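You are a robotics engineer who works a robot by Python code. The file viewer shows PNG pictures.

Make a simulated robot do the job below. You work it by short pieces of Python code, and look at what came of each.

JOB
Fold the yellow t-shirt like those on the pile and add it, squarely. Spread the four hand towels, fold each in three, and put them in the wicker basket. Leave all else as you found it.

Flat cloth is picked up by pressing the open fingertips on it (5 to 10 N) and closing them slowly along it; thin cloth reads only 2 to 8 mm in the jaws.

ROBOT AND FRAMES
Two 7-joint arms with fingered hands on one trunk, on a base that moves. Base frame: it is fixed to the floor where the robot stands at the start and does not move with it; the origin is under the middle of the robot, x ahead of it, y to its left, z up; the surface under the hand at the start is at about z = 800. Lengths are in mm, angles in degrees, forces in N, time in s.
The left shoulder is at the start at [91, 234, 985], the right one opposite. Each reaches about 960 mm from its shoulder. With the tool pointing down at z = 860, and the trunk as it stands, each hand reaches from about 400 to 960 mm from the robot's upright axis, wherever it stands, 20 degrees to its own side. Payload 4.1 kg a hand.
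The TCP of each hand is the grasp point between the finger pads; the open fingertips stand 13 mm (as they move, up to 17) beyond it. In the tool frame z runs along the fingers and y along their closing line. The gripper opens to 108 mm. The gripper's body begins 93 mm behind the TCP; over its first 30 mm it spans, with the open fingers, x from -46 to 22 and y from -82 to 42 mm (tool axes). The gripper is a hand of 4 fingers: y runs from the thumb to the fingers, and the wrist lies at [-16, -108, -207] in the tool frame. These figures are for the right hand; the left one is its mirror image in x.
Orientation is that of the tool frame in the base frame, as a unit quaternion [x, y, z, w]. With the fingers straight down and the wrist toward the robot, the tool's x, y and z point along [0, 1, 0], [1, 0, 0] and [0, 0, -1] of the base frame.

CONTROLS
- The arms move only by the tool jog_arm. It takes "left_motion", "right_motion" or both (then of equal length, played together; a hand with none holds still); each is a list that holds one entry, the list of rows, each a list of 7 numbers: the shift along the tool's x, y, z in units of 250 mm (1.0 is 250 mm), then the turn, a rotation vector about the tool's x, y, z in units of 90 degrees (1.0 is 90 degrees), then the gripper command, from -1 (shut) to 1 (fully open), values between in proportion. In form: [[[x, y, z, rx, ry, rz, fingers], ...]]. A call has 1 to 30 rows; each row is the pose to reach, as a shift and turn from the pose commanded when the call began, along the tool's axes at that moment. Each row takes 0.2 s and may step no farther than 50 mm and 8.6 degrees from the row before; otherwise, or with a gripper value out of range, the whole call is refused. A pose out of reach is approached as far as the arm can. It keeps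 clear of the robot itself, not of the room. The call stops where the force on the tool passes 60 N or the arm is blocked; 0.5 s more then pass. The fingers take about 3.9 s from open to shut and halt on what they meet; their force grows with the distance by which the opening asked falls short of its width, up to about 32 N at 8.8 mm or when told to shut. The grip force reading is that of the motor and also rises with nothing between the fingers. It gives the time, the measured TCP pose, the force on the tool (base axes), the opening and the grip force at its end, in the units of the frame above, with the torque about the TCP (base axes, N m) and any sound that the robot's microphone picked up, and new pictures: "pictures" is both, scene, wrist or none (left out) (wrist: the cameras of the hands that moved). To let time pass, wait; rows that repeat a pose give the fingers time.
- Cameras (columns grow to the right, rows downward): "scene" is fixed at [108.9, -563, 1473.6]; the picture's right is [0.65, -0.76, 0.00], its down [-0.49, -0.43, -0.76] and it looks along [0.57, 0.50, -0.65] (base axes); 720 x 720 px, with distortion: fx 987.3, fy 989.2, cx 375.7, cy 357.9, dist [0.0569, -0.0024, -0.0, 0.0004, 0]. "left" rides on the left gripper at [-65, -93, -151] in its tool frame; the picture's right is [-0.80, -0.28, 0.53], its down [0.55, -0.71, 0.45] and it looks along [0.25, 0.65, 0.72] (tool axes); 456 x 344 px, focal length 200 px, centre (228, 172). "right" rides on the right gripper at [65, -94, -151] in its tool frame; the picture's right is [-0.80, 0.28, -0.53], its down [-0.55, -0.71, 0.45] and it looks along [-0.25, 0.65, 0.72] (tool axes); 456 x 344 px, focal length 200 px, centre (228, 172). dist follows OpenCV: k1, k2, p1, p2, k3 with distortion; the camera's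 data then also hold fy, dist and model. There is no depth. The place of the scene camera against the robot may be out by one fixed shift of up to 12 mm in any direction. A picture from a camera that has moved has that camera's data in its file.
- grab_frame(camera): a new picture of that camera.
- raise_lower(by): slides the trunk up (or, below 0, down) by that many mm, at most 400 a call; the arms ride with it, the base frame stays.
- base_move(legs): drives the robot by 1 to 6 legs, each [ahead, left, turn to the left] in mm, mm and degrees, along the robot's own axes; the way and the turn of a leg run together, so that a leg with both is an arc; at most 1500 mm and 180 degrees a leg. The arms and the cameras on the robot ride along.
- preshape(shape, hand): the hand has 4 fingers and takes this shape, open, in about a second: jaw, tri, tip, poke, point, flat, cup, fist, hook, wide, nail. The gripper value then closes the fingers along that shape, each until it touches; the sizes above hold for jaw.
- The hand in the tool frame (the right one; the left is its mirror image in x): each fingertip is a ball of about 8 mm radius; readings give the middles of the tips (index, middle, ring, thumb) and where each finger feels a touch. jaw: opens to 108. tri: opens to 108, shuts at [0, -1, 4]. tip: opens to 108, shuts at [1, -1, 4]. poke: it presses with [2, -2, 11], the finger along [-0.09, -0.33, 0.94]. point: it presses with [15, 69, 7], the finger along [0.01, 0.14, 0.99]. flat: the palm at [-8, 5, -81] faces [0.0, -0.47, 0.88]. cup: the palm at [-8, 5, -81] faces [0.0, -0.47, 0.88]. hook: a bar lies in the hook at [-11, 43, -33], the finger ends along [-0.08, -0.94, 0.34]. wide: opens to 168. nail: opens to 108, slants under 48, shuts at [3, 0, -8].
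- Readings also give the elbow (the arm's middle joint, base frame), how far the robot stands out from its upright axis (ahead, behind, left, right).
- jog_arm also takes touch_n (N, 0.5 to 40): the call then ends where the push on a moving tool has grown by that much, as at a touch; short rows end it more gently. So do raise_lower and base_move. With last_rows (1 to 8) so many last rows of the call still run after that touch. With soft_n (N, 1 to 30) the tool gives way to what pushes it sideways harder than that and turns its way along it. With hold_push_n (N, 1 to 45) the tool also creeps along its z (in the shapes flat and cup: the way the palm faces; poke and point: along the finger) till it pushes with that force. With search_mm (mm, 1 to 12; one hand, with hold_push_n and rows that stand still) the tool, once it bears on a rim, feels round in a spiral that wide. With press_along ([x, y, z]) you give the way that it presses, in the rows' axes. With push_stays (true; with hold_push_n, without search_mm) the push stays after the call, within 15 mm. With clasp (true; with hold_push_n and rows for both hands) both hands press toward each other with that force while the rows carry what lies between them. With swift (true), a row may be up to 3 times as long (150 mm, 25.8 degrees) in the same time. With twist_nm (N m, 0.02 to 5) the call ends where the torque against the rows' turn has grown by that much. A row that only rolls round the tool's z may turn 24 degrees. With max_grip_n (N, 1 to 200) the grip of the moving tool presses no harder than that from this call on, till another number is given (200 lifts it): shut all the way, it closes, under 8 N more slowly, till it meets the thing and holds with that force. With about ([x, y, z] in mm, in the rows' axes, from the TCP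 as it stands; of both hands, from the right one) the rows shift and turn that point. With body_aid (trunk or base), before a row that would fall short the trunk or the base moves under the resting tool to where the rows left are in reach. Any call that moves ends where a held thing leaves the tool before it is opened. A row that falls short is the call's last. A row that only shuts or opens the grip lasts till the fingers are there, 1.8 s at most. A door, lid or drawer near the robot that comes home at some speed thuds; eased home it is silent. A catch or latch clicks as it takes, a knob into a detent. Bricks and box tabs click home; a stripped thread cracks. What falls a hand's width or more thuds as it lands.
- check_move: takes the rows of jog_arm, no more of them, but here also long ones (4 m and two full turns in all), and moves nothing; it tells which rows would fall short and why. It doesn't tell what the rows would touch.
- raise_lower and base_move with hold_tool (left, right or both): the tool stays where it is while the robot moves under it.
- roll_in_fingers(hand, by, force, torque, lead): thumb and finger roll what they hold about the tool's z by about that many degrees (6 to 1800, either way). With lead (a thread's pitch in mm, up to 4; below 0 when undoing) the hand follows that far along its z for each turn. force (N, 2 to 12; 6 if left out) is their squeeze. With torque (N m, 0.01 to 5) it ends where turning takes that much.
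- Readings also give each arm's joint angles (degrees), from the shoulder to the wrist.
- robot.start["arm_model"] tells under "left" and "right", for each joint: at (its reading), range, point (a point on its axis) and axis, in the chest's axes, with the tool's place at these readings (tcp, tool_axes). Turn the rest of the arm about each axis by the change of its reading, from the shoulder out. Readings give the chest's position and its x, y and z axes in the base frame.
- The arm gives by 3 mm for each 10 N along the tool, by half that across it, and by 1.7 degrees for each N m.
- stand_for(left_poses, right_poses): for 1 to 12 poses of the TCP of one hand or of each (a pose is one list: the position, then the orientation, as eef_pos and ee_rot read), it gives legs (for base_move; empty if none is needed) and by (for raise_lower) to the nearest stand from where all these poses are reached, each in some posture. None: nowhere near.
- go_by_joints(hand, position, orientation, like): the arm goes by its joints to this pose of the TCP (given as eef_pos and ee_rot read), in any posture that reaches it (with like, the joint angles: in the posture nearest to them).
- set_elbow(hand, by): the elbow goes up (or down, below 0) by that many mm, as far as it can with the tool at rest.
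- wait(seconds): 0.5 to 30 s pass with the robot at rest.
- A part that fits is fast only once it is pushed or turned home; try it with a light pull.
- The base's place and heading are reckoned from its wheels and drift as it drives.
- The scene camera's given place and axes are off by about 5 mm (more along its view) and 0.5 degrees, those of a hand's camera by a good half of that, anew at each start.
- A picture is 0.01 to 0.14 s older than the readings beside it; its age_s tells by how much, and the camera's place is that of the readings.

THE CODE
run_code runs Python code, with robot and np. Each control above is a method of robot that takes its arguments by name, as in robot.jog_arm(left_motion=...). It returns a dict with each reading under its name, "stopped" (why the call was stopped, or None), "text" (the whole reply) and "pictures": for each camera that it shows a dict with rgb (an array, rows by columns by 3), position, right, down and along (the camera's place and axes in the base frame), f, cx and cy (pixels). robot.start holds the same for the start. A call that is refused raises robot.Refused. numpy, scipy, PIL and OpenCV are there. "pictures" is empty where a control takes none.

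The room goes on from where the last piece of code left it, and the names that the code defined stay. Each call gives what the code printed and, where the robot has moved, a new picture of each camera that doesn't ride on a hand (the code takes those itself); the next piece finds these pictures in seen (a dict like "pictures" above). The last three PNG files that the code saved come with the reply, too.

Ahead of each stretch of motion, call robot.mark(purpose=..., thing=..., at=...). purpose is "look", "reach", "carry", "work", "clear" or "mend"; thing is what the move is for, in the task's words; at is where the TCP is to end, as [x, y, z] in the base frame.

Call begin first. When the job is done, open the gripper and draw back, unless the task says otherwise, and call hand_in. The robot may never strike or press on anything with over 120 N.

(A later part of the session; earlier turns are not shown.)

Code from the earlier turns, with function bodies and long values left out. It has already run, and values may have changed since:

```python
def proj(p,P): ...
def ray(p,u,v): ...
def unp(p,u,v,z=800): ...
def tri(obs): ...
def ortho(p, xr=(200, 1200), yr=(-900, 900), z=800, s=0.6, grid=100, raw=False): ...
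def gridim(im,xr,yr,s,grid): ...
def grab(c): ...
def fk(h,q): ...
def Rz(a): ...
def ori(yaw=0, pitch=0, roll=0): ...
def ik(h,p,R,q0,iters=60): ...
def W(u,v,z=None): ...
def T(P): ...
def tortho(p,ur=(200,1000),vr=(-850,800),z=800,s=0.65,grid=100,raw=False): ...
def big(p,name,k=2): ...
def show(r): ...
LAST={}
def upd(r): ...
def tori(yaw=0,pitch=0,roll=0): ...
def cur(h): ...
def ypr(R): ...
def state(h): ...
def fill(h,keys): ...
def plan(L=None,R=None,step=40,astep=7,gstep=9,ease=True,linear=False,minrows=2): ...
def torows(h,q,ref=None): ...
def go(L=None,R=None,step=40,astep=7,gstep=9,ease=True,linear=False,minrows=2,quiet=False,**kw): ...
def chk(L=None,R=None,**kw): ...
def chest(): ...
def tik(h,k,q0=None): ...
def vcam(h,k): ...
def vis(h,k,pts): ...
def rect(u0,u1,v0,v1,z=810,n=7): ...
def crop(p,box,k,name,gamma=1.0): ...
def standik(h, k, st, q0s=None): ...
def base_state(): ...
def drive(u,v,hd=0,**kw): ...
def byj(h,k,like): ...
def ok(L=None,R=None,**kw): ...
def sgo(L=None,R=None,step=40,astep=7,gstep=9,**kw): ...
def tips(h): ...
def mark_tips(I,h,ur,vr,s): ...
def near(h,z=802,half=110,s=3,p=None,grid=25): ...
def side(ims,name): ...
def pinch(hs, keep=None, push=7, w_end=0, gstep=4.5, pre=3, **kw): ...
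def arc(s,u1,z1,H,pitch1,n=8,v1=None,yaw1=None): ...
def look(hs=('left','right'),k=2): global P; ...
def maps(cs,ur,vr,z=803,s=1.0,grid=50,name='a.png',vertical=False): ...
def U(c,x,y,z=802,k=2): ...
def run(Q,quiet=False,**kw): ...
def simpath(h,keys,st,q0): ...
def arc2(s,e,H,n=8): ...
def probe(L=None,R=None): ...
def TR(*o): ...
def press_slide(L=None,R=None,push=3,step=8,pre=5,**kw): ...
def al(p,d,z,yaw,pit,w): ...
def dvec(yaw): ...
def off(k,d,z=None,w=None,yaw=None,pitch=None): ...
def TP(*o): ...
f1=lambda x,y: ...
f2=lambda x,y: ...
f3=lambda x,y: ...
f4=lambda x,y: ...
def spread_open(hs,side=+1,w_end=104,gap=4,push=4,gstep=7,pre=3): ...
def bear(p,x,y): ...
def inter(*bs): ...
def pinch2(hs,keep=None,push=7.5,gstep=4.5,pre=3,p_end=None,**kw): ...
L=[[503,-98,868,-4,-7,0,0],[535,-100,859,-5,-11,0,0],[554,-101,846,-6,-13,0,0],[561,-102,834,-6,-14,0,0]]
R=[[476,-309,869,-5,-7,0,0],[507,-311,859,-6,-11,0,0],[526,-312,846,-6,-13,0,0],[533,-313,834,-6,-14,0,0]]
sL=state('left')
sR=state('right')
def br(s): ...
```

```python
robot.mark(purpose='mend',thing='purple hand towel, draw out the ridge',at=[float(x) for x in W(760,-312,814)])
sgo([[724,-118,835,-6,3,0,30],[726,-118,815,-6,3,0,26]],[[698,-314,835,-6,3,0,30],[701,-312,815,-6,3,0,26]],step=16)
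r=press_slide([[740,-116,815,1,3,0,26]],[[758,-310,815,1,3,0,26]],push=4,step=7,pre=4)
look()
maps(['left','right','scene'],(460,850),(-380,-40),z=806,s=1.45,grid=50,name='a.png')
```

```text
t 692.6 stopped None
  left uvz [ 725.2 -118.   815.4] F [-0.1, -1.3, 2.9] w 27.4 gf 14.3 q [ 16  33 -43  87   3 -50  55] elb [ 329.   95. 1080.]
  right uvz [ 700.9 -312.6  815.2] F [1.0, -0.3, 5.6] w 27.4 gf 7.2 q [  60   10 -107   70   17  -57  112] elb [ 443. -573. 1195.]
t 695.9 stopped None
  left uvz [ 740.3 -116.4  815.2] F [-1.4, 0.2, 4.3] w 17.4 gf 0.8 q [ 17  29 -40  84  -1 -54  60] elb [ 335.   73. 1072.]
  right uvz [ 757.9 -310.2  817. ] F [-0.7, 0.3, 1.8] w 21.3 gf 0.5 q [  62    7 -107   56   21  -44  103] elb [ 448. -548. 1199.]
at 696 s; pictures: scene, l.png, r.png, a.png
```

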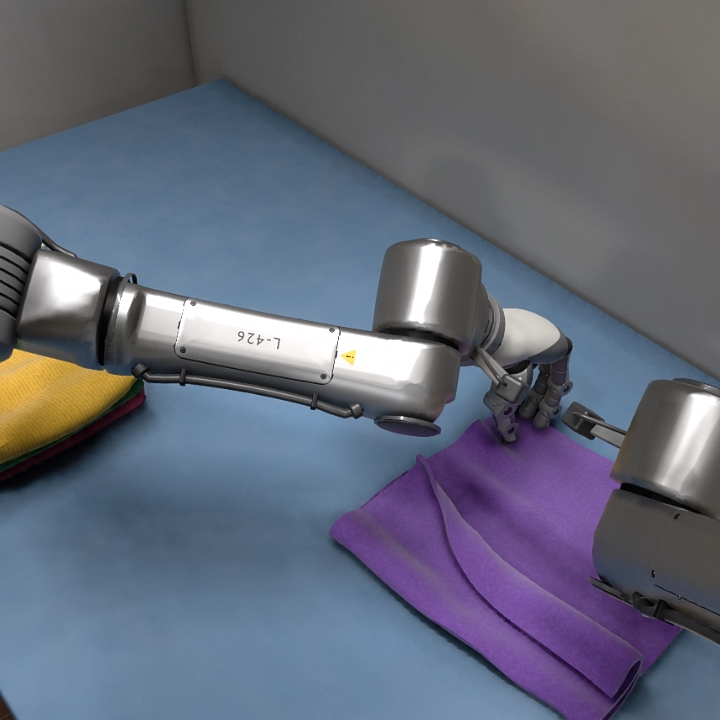

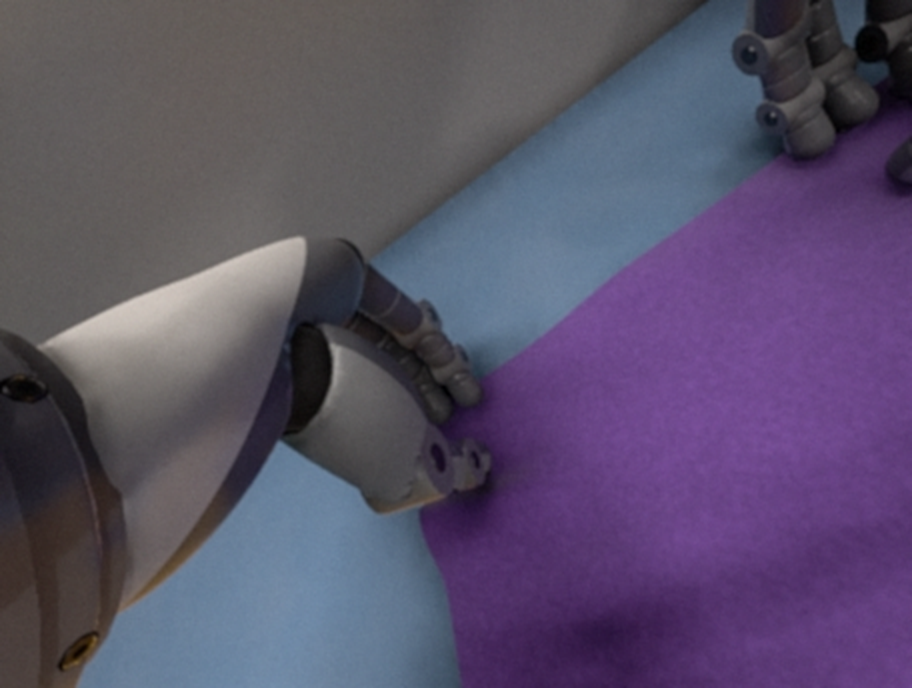

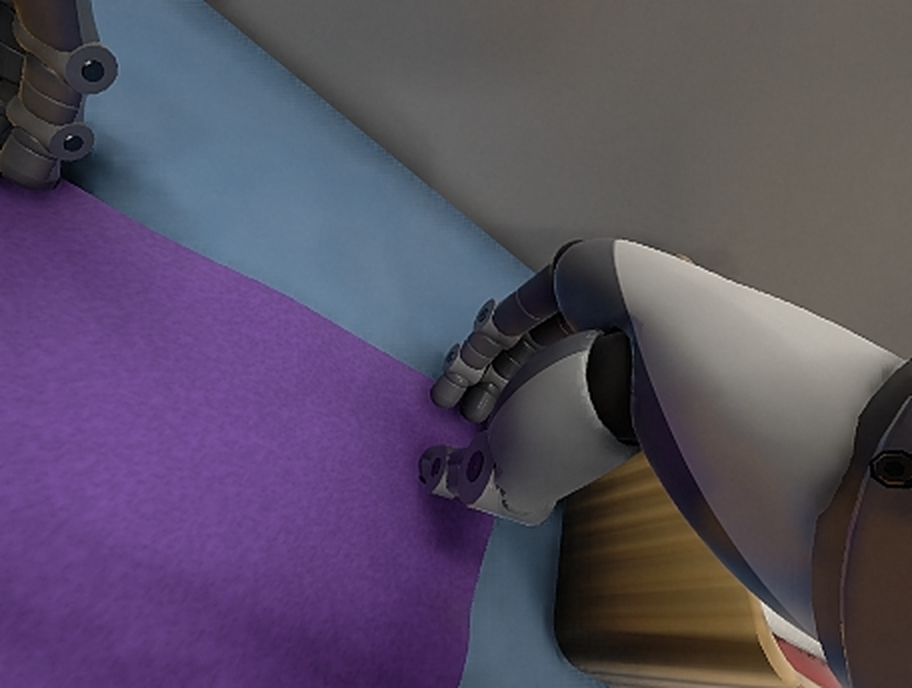

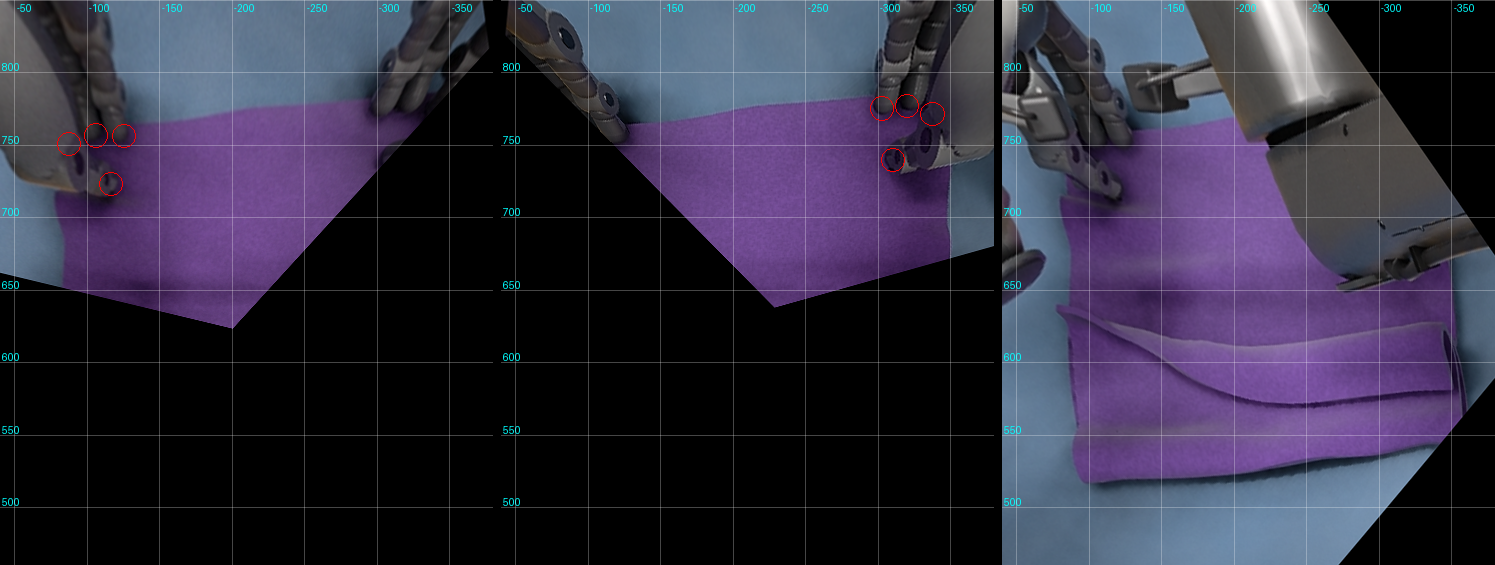

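```python
r=press_slide([[751,-115,815,1,3,0,26]],[[765,-310,815,1,3,0,26]],push=4,step=5,pre=1)
robot.mark(purpose='mend',thing='purple hand towel, turned-back hem',at=[float(x) for x in W(565,-312,826)])
L=[[748,-116,845,0,3,0,26],[660,-128,868,-3,6,0,12],[572,-140,860,-5,9,0,0]]
R=[[762,-310,845,2,3,0,26],[670,-311,868,5,6,0,12],[574,-312,860,7,9,0,0]]
sgo(L,R,step=30)
look()
maps(['left','right','scene'],(460,850),(-380,-40),z=814,s=1.45,grid=50,name='a.png')
```

```text
t 697.3 stopped None
  left uvz [ 750.4 -115.   815.3] F [-1.7, 0.1, 3.6] w 17.4 gf 0.2 q [ 18  29 -40  82   0 -53  59] elb [ 342.   70. 1074.]
  right uvz [ 764.8 -309.3  816.5] F [-2.6, 3.1, 4.6] w 21.3 gf 0.8 q [  62    6 -107   54   22  -42  102] elb [ 447. -543. 1198.]
t 699.6 stopped None
  left uvz [ 572.8 -139.4  861.1] F [0.3, -0.7, -0.7] w 0.0 gf 18.0 q [ -5  33 -43 113 -20 -59  63] elb [ 193.  124. 1061.]
  right uvz [ 573.9 -313.7  861. ] F [-0.2, 0.3, 0.6] w 0.0 gf 4.6 q [  56   22 -111  100   -3  -72  114] elb [ 423. -653. 1192.]
at 700 s; pictures: scene, l.png, r.png, a.png
```

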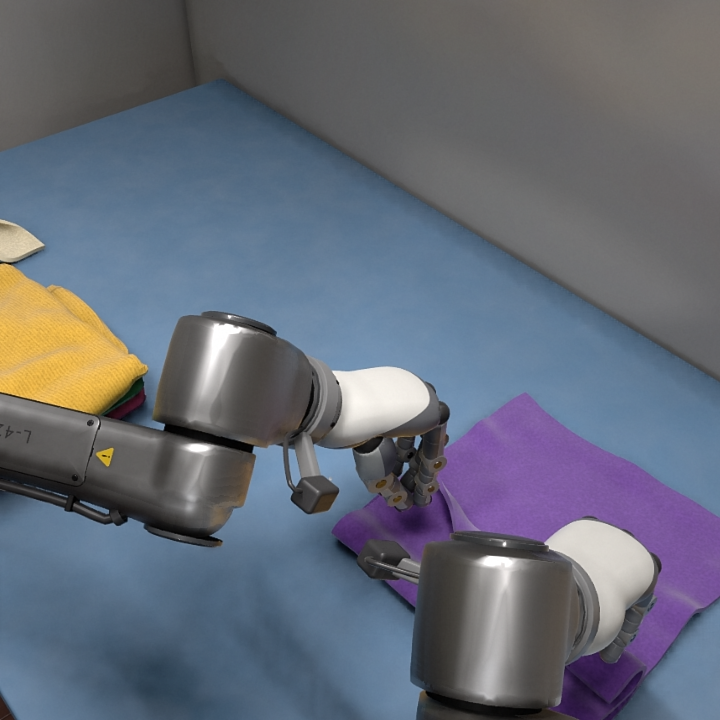

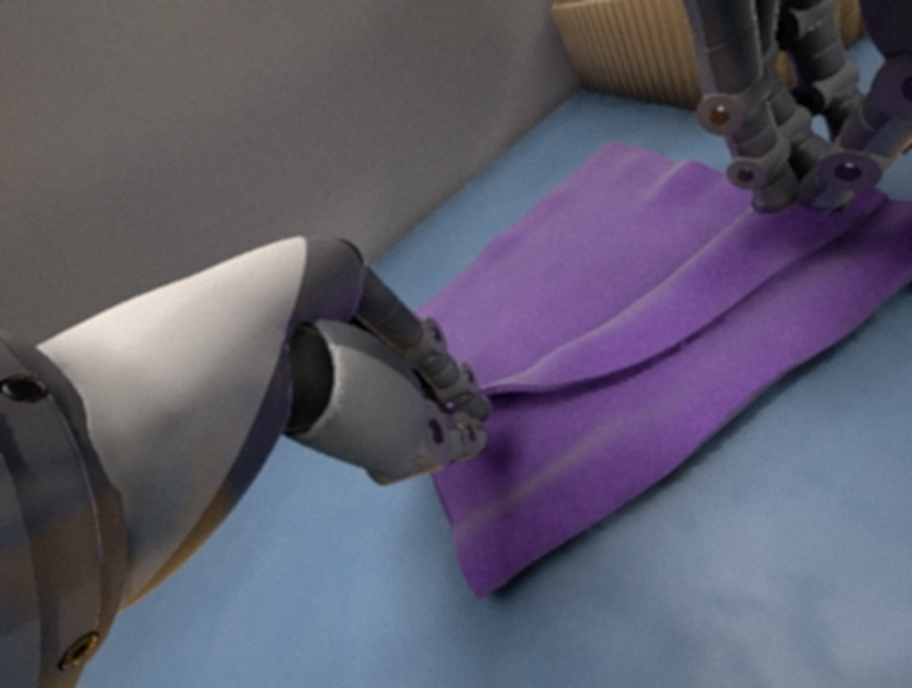

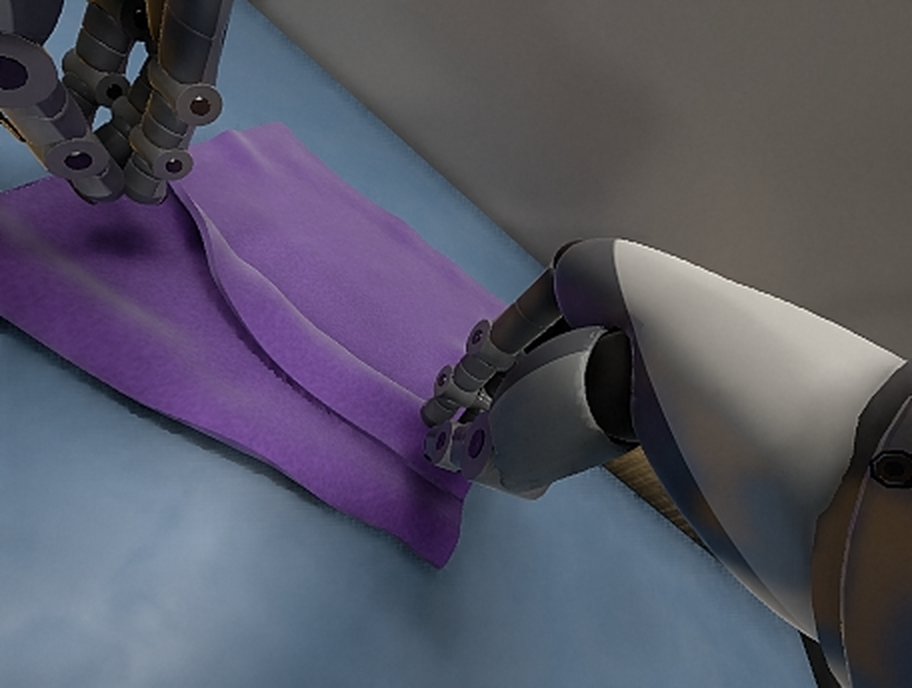

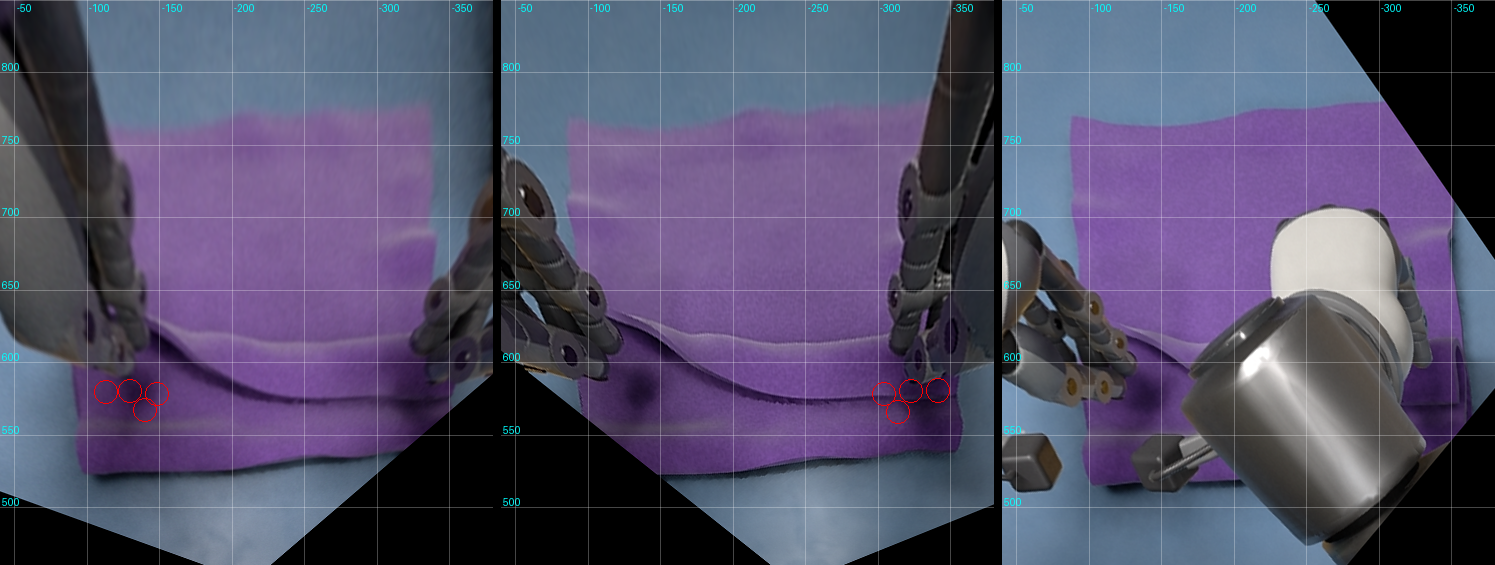

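```python
robot.mark(purpose='mend',thing='purple hand towel, turn the hem forward',at=[float(x) for x in W(605,-310,824)])
sgo([[565,-143,842,-4,10,0,0],[565,-143,824,-4,10,0,0]],[[556,-314,842,6,10,0,0],[556,-314,824,6,10,0,0]],step=14)
r=spread_open(['left','right'],side=-1,w_end=104,gap=3.5,push=5,gstep=6)
look()
maps(['left','right','scene'],(460,850),(-380,-40),z=810,s=1.45,grid=50,name='a.png')
```

```text
t 701.8 stopped None
  left uvz [ 564.6 -142.1  823.6] F [0.2, -1.8, 0.8] w 0.0 gf 18.9 q [ -7  30 -43 106 -26 -53  66] elb [ 175.  108. 1051.]
  right uvz [ 556.8 -313.6  824.4] F [0.6, 0.6, 0.9] w 0.0 gf 18.9 q [  52   20 -113   95   -8  -72  117] elb [ 405. -645. 1164.]
t 706.7 stopped None
  left uvz [ 617.3 -146.6  816.5] F [-3.7, -2.7, 7.1] w 104.7 gf 0.1 q [  4  30 -43 102  -8 -60  59] elb [ 247.   96. 1053.]
  right uvz [ 608.  -308.1  824.4] F [0.2, 0.3, 0.0] w 100.0 gf 0.1 q [  56   18 -108   89    7  -62  109] elb [ 427. -630. 1186.]
at 707 s; pictures: scene, l.png, r.png, a.png
```

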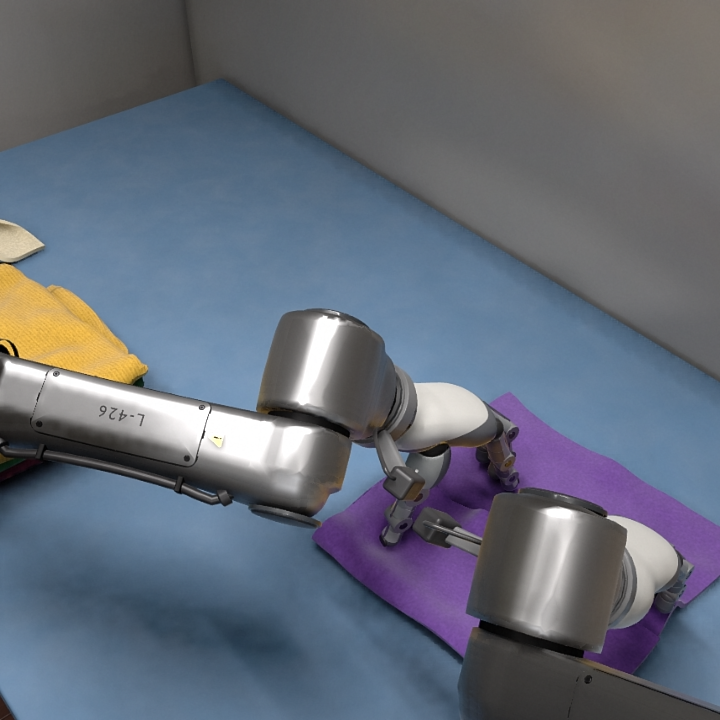

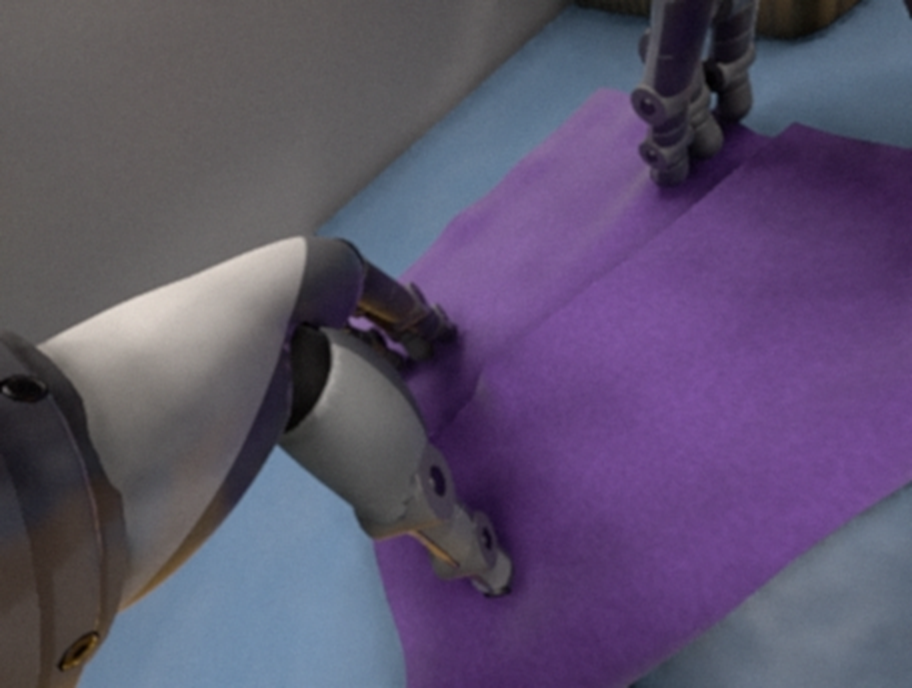

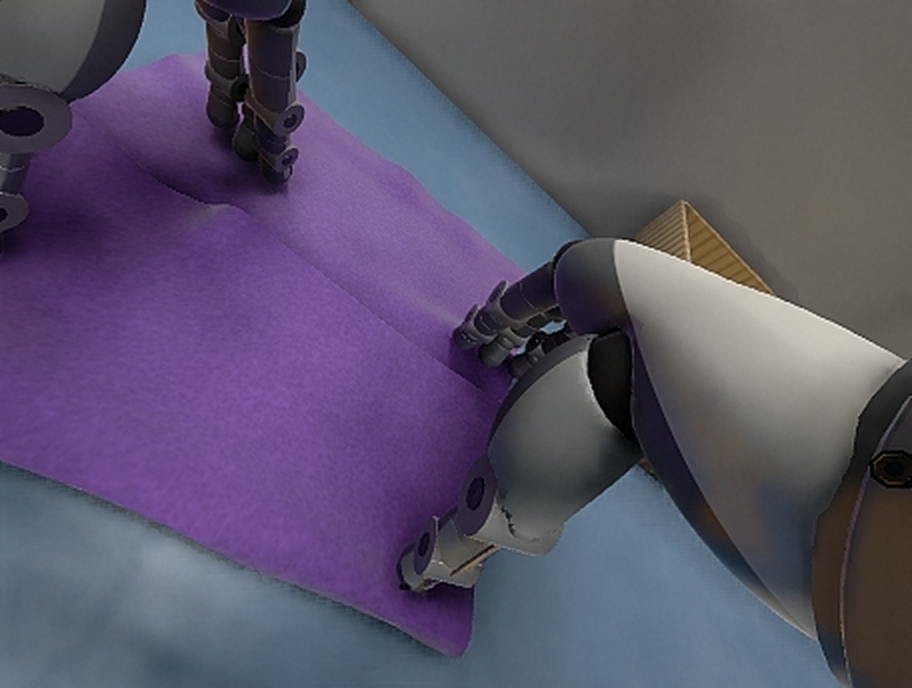

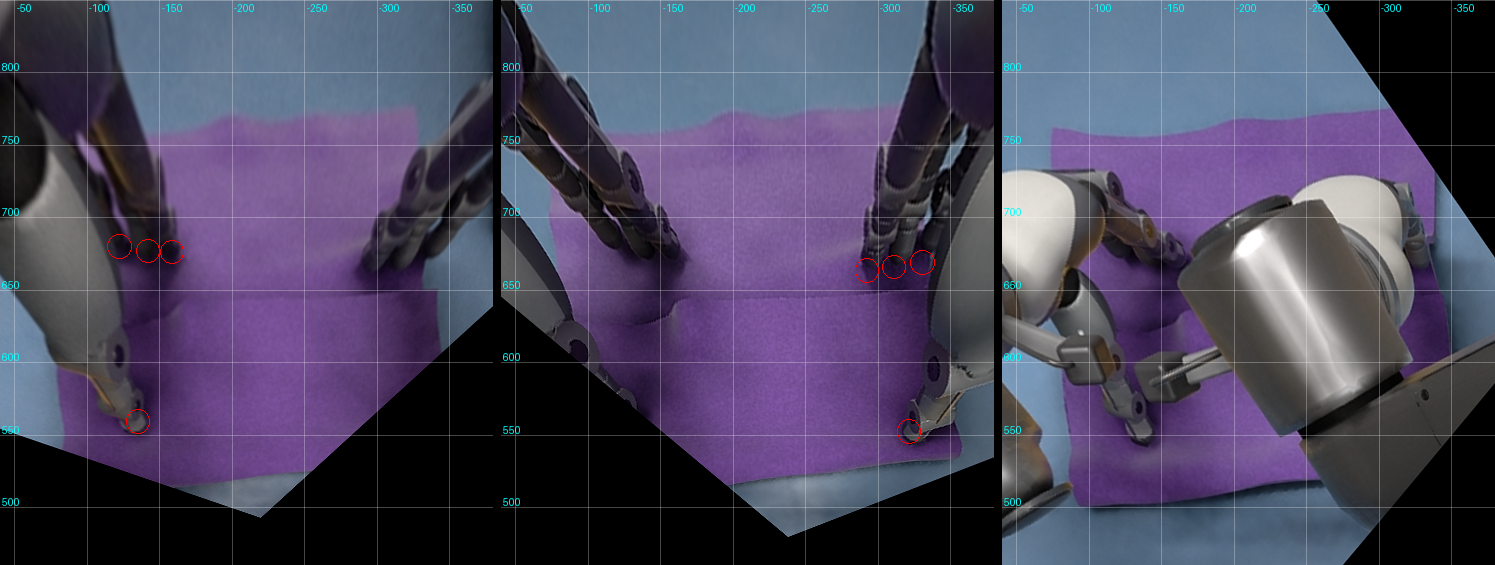

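```python
robot.mark(purpose='reach',thing='purple hand towel, far corners',at=[float(x) for x in W(727,-102,817)])
L=[[620,-145,845,-3,2,0,96],[680,-120,856,2,2,0,66],[725,-103,845,4,1,0,47]]
R=[[612,-308,850,6,2,0,96],[690,-310,858,5,2,0,66],[744,-310,845,5,1,0,47]]
sgo(L,R,step=25,gstep=9)
look()
maps(['left','right','scene'],(480,830),(-380,-40),z=803,s=1.45,grid=25,name='a.png')
```

```text
t 708.9 stopped None
  left uvz [ 725.8 -102.2  846.6] F [-1.3, -0.5, -0.2] w 47.9 gf 0.1 q [ 14  31 -37  92   1 -61  58] elb [ 321.   87. 1072.]
  right uvz [ 744.  -309.6  847.3] F [0.7, -0.2, -0.8] w 49.6 gf 5.1 q [  64   12 -104   67   23  -47   97] elb [ 458. -580. 1219.]
at 709 s; pictures: scene, l.png, r.png, a.png
```

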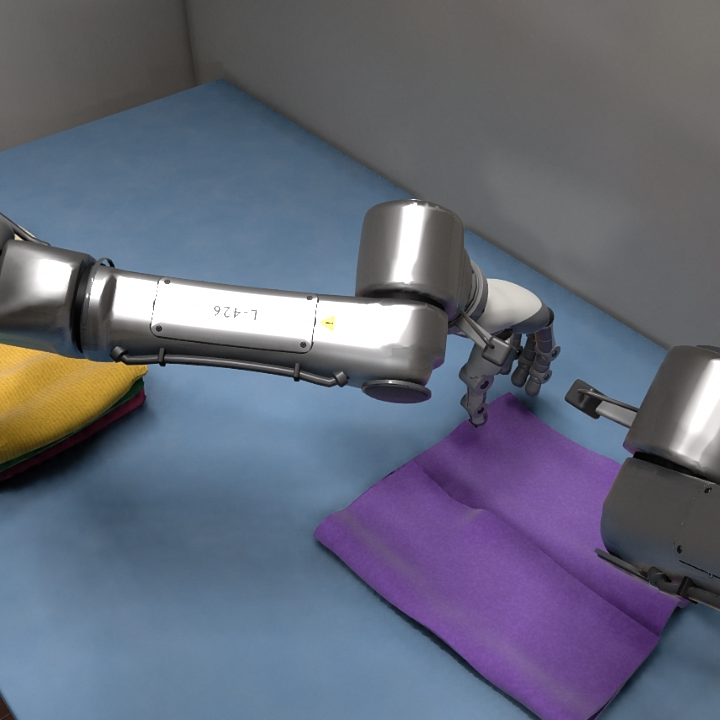

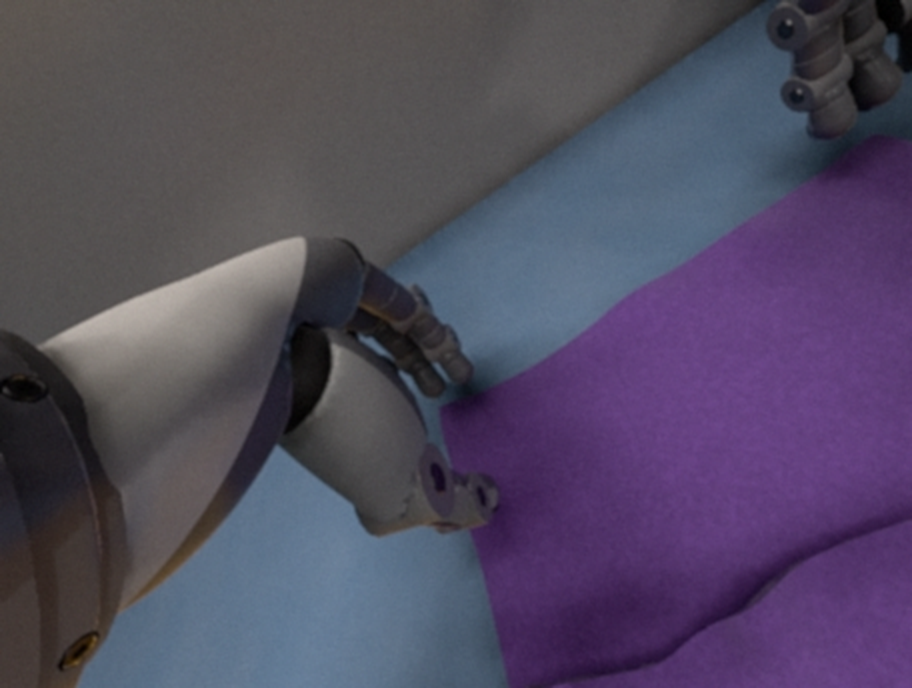

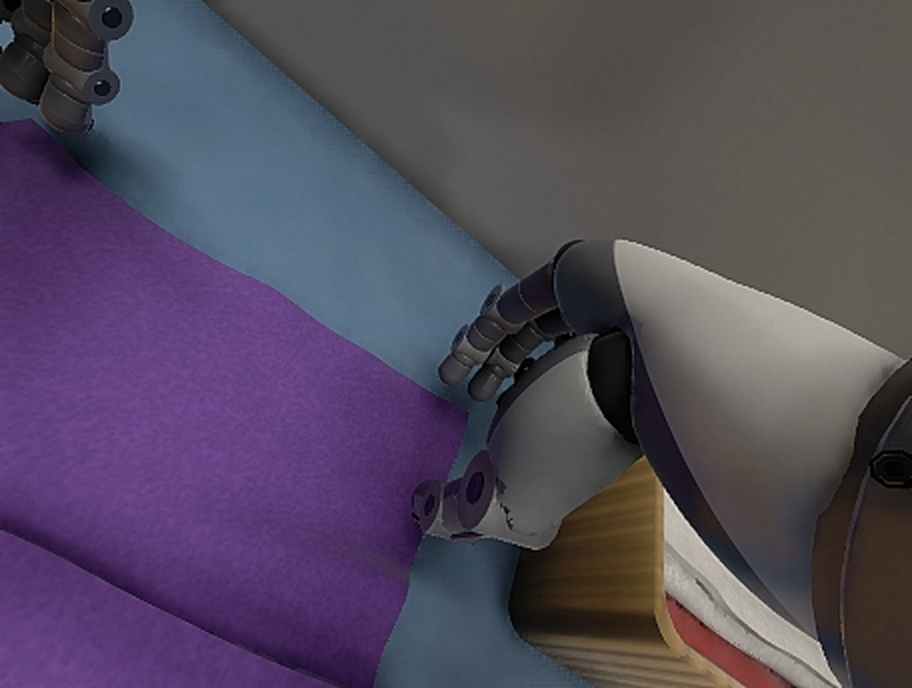

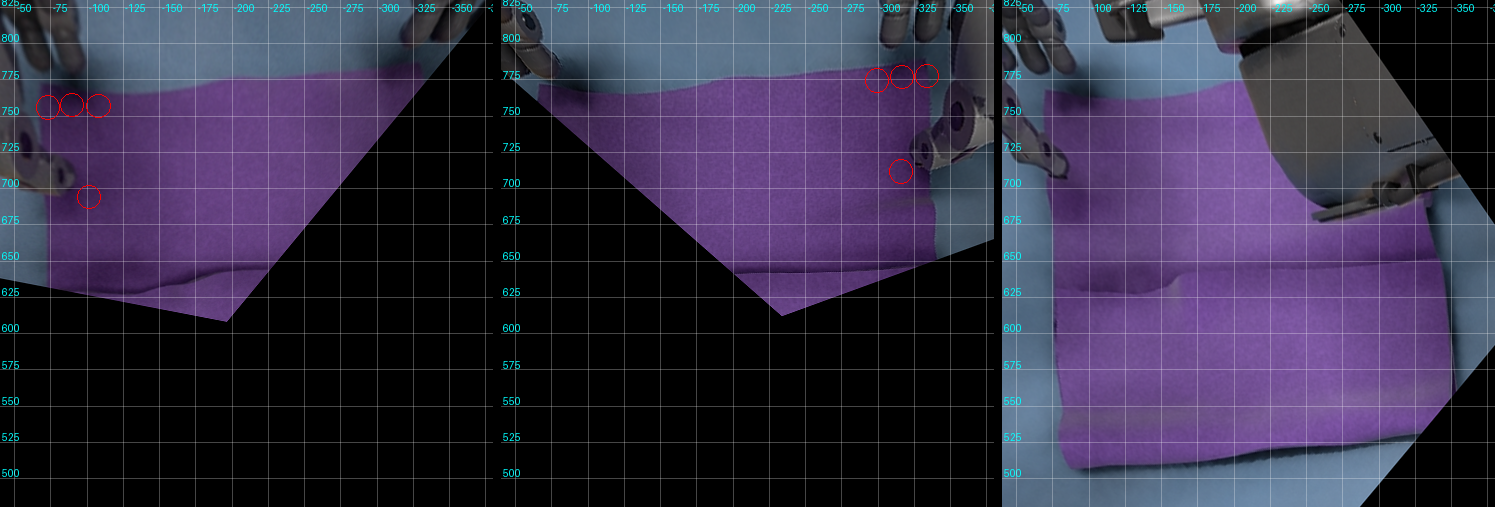

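```python
sgo([[728,-101,817,4,2,0,47]],[[747,-306,817,5,2,0,47]],step=15)
r=pinch2(['left','right'],keep={'left':-0.7,'right':-0.7},push=7.5,p_end=4,max_grip_n=19)
if min(LAST['left_grip_width'],LAST['right_grip_width'])>5:
    robot.mark(purpose='work',thing='purple hand towel, fold the far third',at=[float(x) for x in W(580,-110,836)])
    L=arc2(state('left'),[581,-109,836,5,15,0],38); R=arc2(state('right'),[602,-318,836,5,15,0],38)
    sgo(L,R,step=16)
look()
maps(['left','right','scene'],(460,760),(-380,-40),z=814,s=1.45,grid=25,name='a.png')
```

```text
t 710.4 stopped None
  left uvz [ 727.9 -101.1  817.2] F [0.0, -0.8, 1.2] w 45.9 gf 0.0 q [ 14  29 -37  86  -2 -57  60] elb [ 318.   75. 1066.]
  right uvz [ 747.  -306.1  817.2] F [-0.5, -1.0, 0.9] w 46.5 gf 0.0 q [  61    9 -105   59   21  -43   98] elb [ 446. -561. 1196.]
t 714.1 stopped None
  left uvz [ 714.3 -102.4  813.9] F [3.7, -0.7, 9.0] w 12.3 gf 18.8 q [ 12  28 -37  87  -6 -55  61] elb [ 302.   75. 1059.]
  right uvz [ 733.7 -307.2  814.2] F [1.9, 1.0, 9.7] w 10.9 gf 18.9 q [  58   10 -104   62   13  -45  102] elb [ 438. -571. 1185.]
['left_fingertips: [[-9.9, 13.7, 3.7], [10.6, 15.3, 4.1], [26.5, 8.9, 0.8], [-1.5, -4.0, -0.1]]', 'right_fingertips: [[9.1, 13.8, 3.6], [-9.2, 14.1, 4.4], [-26.8, 8.2, -0.3], [1.5, -4.0, 0.1]]']
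t 717.0 stopped None
  left uvz [ 578.8 -108.6  836.6] F [0.8, -0.8, -0.6] w 8.4 gf 19.1 q [-10  27 -38 105 -34 -54  72] elb [ 154.   96. 1046.]
  right uvz [ 600.1 -318.   836.8] F [1.2, 1.1, 1.1] w 8.1 gf 18.8 q [  50   20 -107   91  -12  -69  114] elb [ 397. -649. 1157.]
at 717 s; pictures: scene, l.png, r.png, a.png
```

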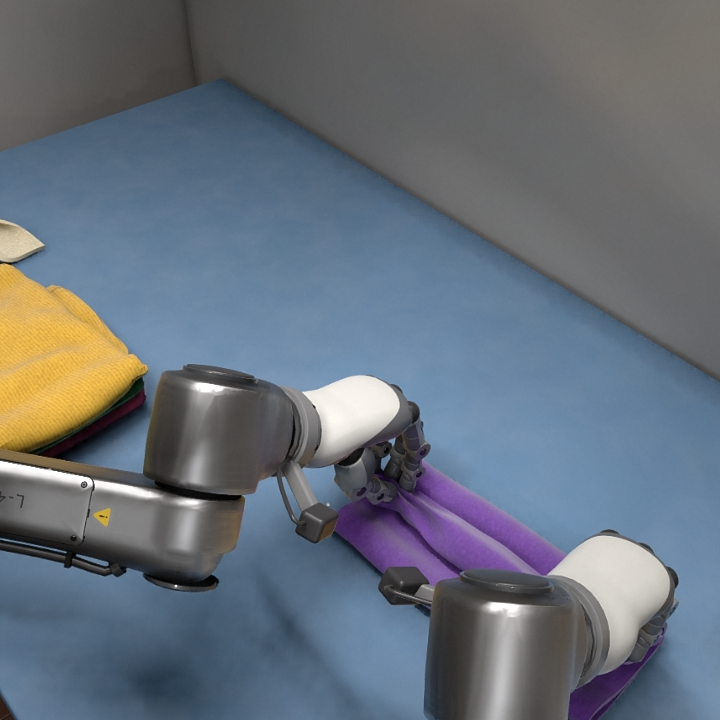

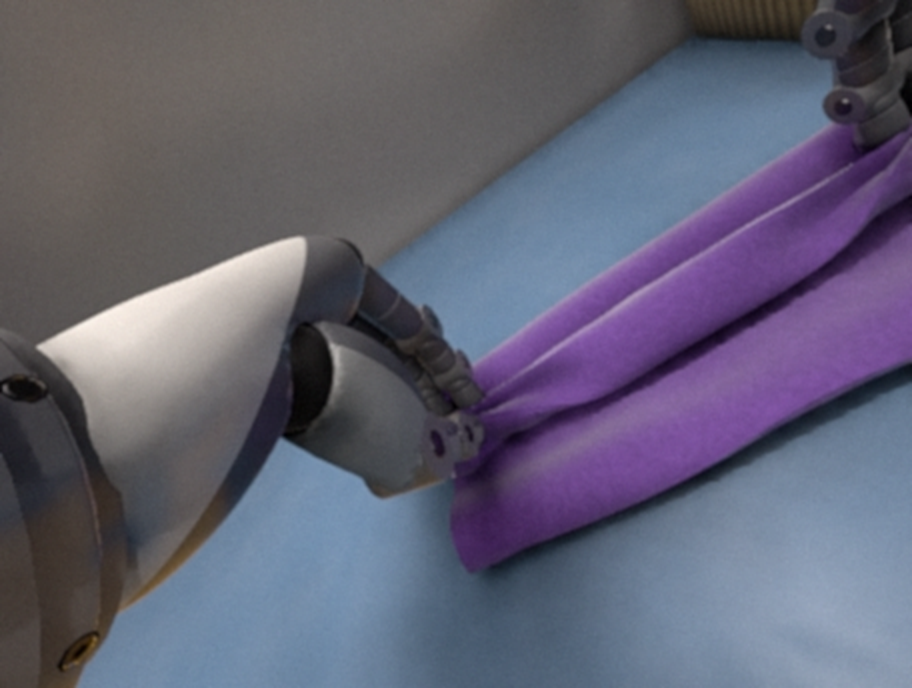

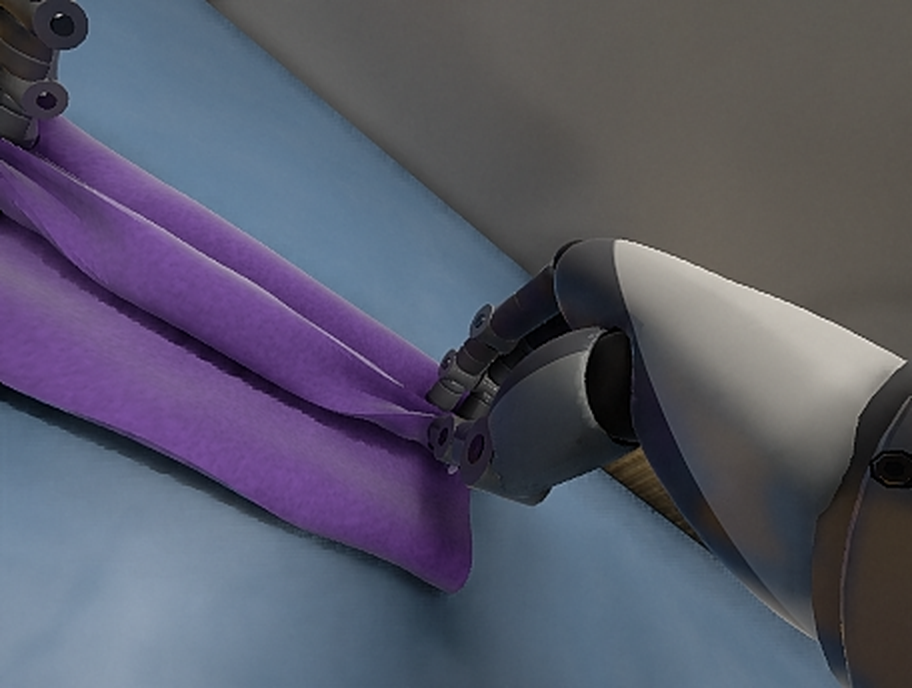

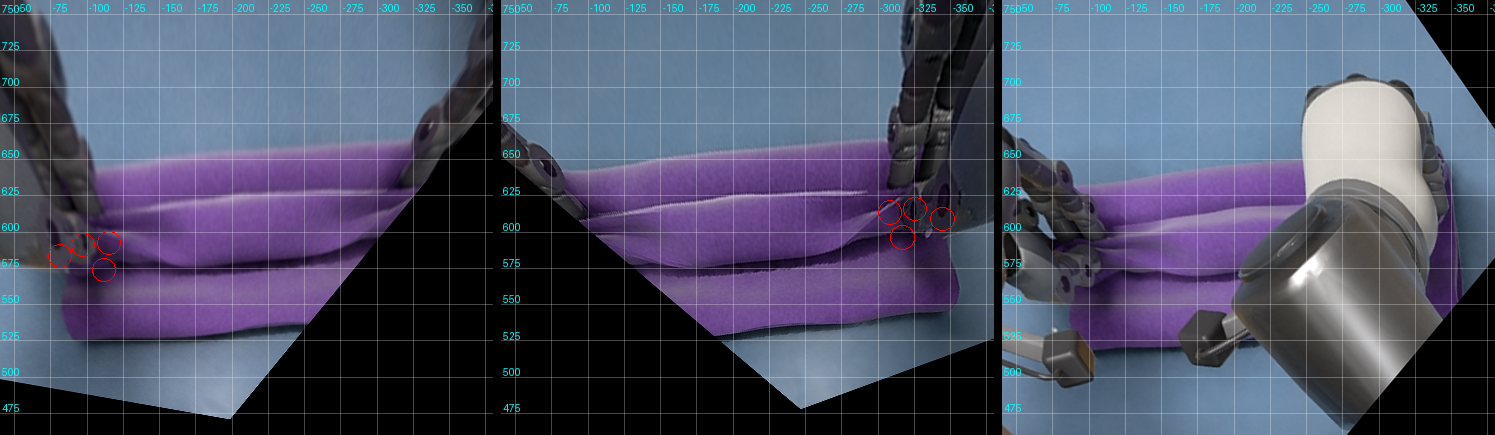

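```python
sL=state('left'); sR=state('right')
def rel(s): return [off(s,13,z=839,pitch=12),off(s,13,z=839,w=14,pitch=10),off(s,14,z=842,w=28,pitch=6),off(s,18,z=872,w=28,pitch=0),off(s,48,z=868,w=0,pitch=-10)]
sgo(rel(sL),rel(sR),step=14,gstep=7)
look()
maps(['left','right','scene'],(460,760),(-380,-40),z=818,s=1.45,grid=25,name='a.png')
```

```text
t 720.3 stopped None
  left uvz [ 626.8 -103.9  868.5] F [-2.1, -1.9, 1.2] w 0.0 gf 0.0 q [  7  32 -34 109   8 -79  56] elb [ 278.  106. 1066.]
  right uvz [ 648.1 -314.1  868.2] F [0.7, 1.2, 0.6] w 0.0 gf 5.0 q [  63   20 -100   89   31  -60   94] elb [ 455. -627. 1231.]
at 720 s; pictures: scene, l.png, r.png, a.png
```

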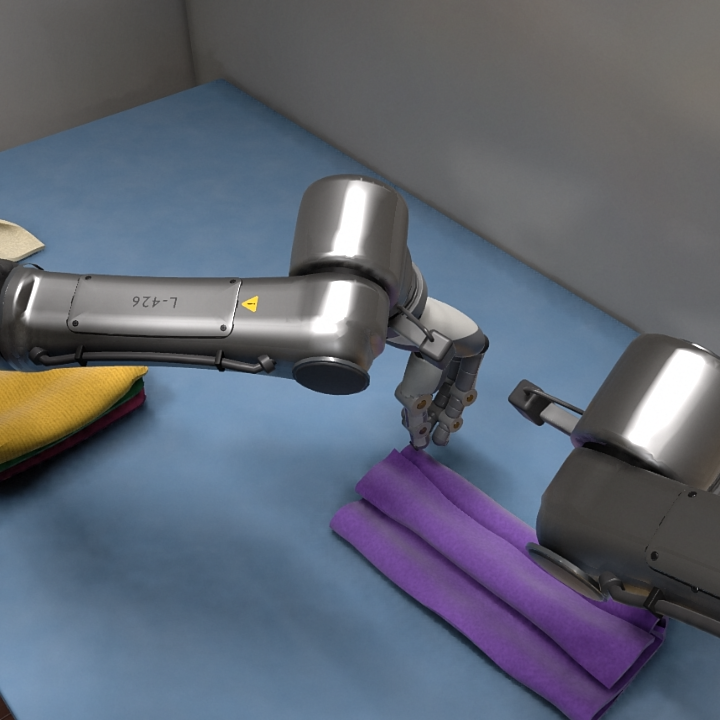

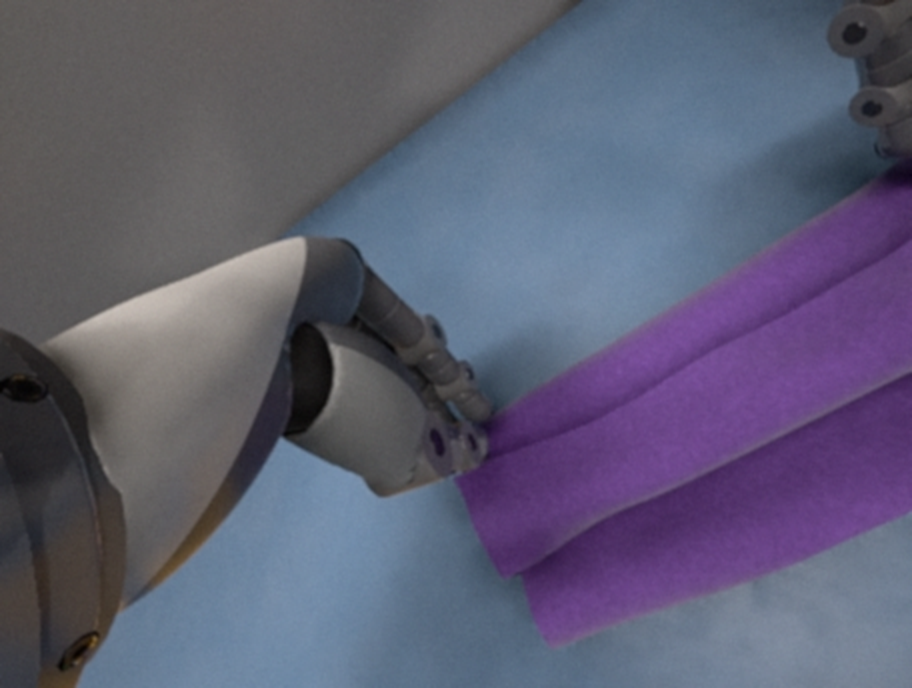

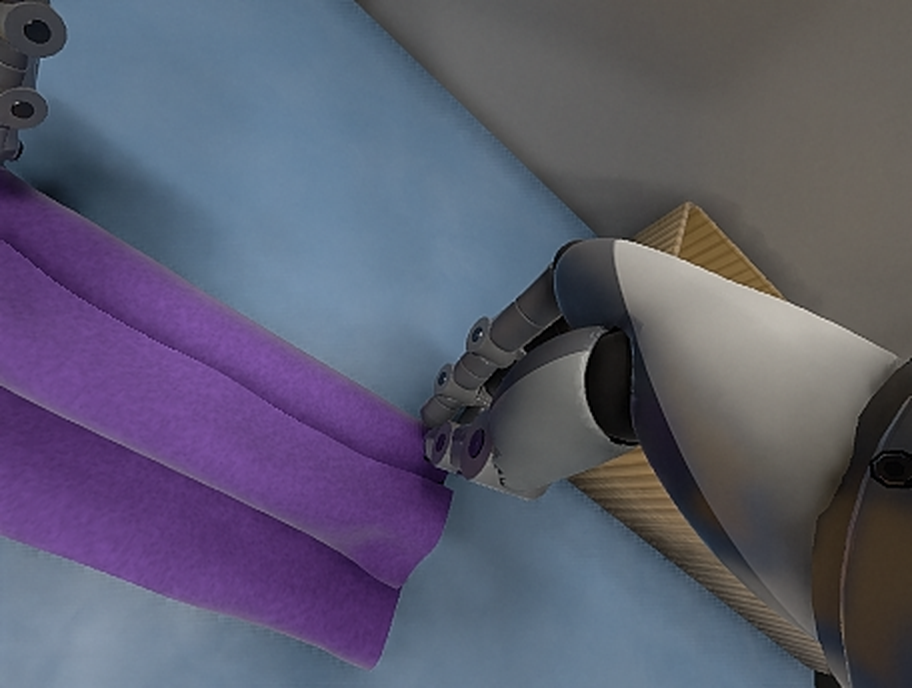

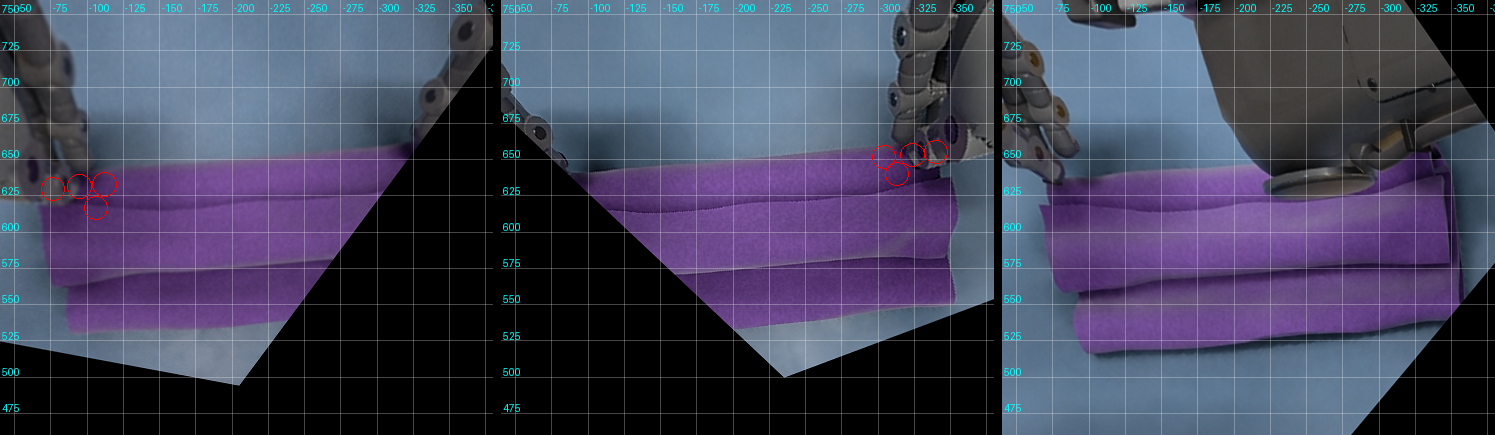

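```python
robot.mark(purpose='work',thing='purple hand towel, turn the top hem down',at=[float(x) for x in W(580,-110,822)])
sgo([[630,-106,845,5,-10,0,0],[630,-106,825,5,-10,0,0]],[[649,-315,845,5,-10,0,0],[649,-315,825,5,-10,0,0]],step=14)
r=spread_open(['left','right'],side=+1,w_end=104,gap=3.5,push=5,gstep=6)
look()
maps(['left','right','scene'],(440,740),(-380,-40),z=812,s=1.45,grid=25,name='a.png')
```

```text
t 721.8 stopped None
  left uvz [ 629.6 -106.8  824.8] F [-0.6, -2.9, 3.6] w 0.0 gf 18.7 q [  7  30 -36 101   6 -73  56] elb [ 275.   93. 1058.]
  right uvz [ 649.  -315.7  825.4] F [0.6, 0.5, 1.9] w 0.0 gf 19.2 q [  60   16 -102   81   30  -55   94] elb [ 446. -611. 1207.]
t 726.7 stopped None
  left uvz [ 578.2 -110.9  824.6] F [0.7, -0.2, 0.4] w 102.5 gf 0.2 q [ -3  29 -38 108 -11 -67  60] elb [ 201.   98. 1047.]
  right uvz [ 597.2 -319.9  825.2] F [0.9, 0.0, -0.3] w 106.7 gf 0.0 q [  53   20 -103   92   10  -64  103] elb [ 414. -644. 1175.]
at 727 s; pictures: scene, l.png, r.png, a.png
```

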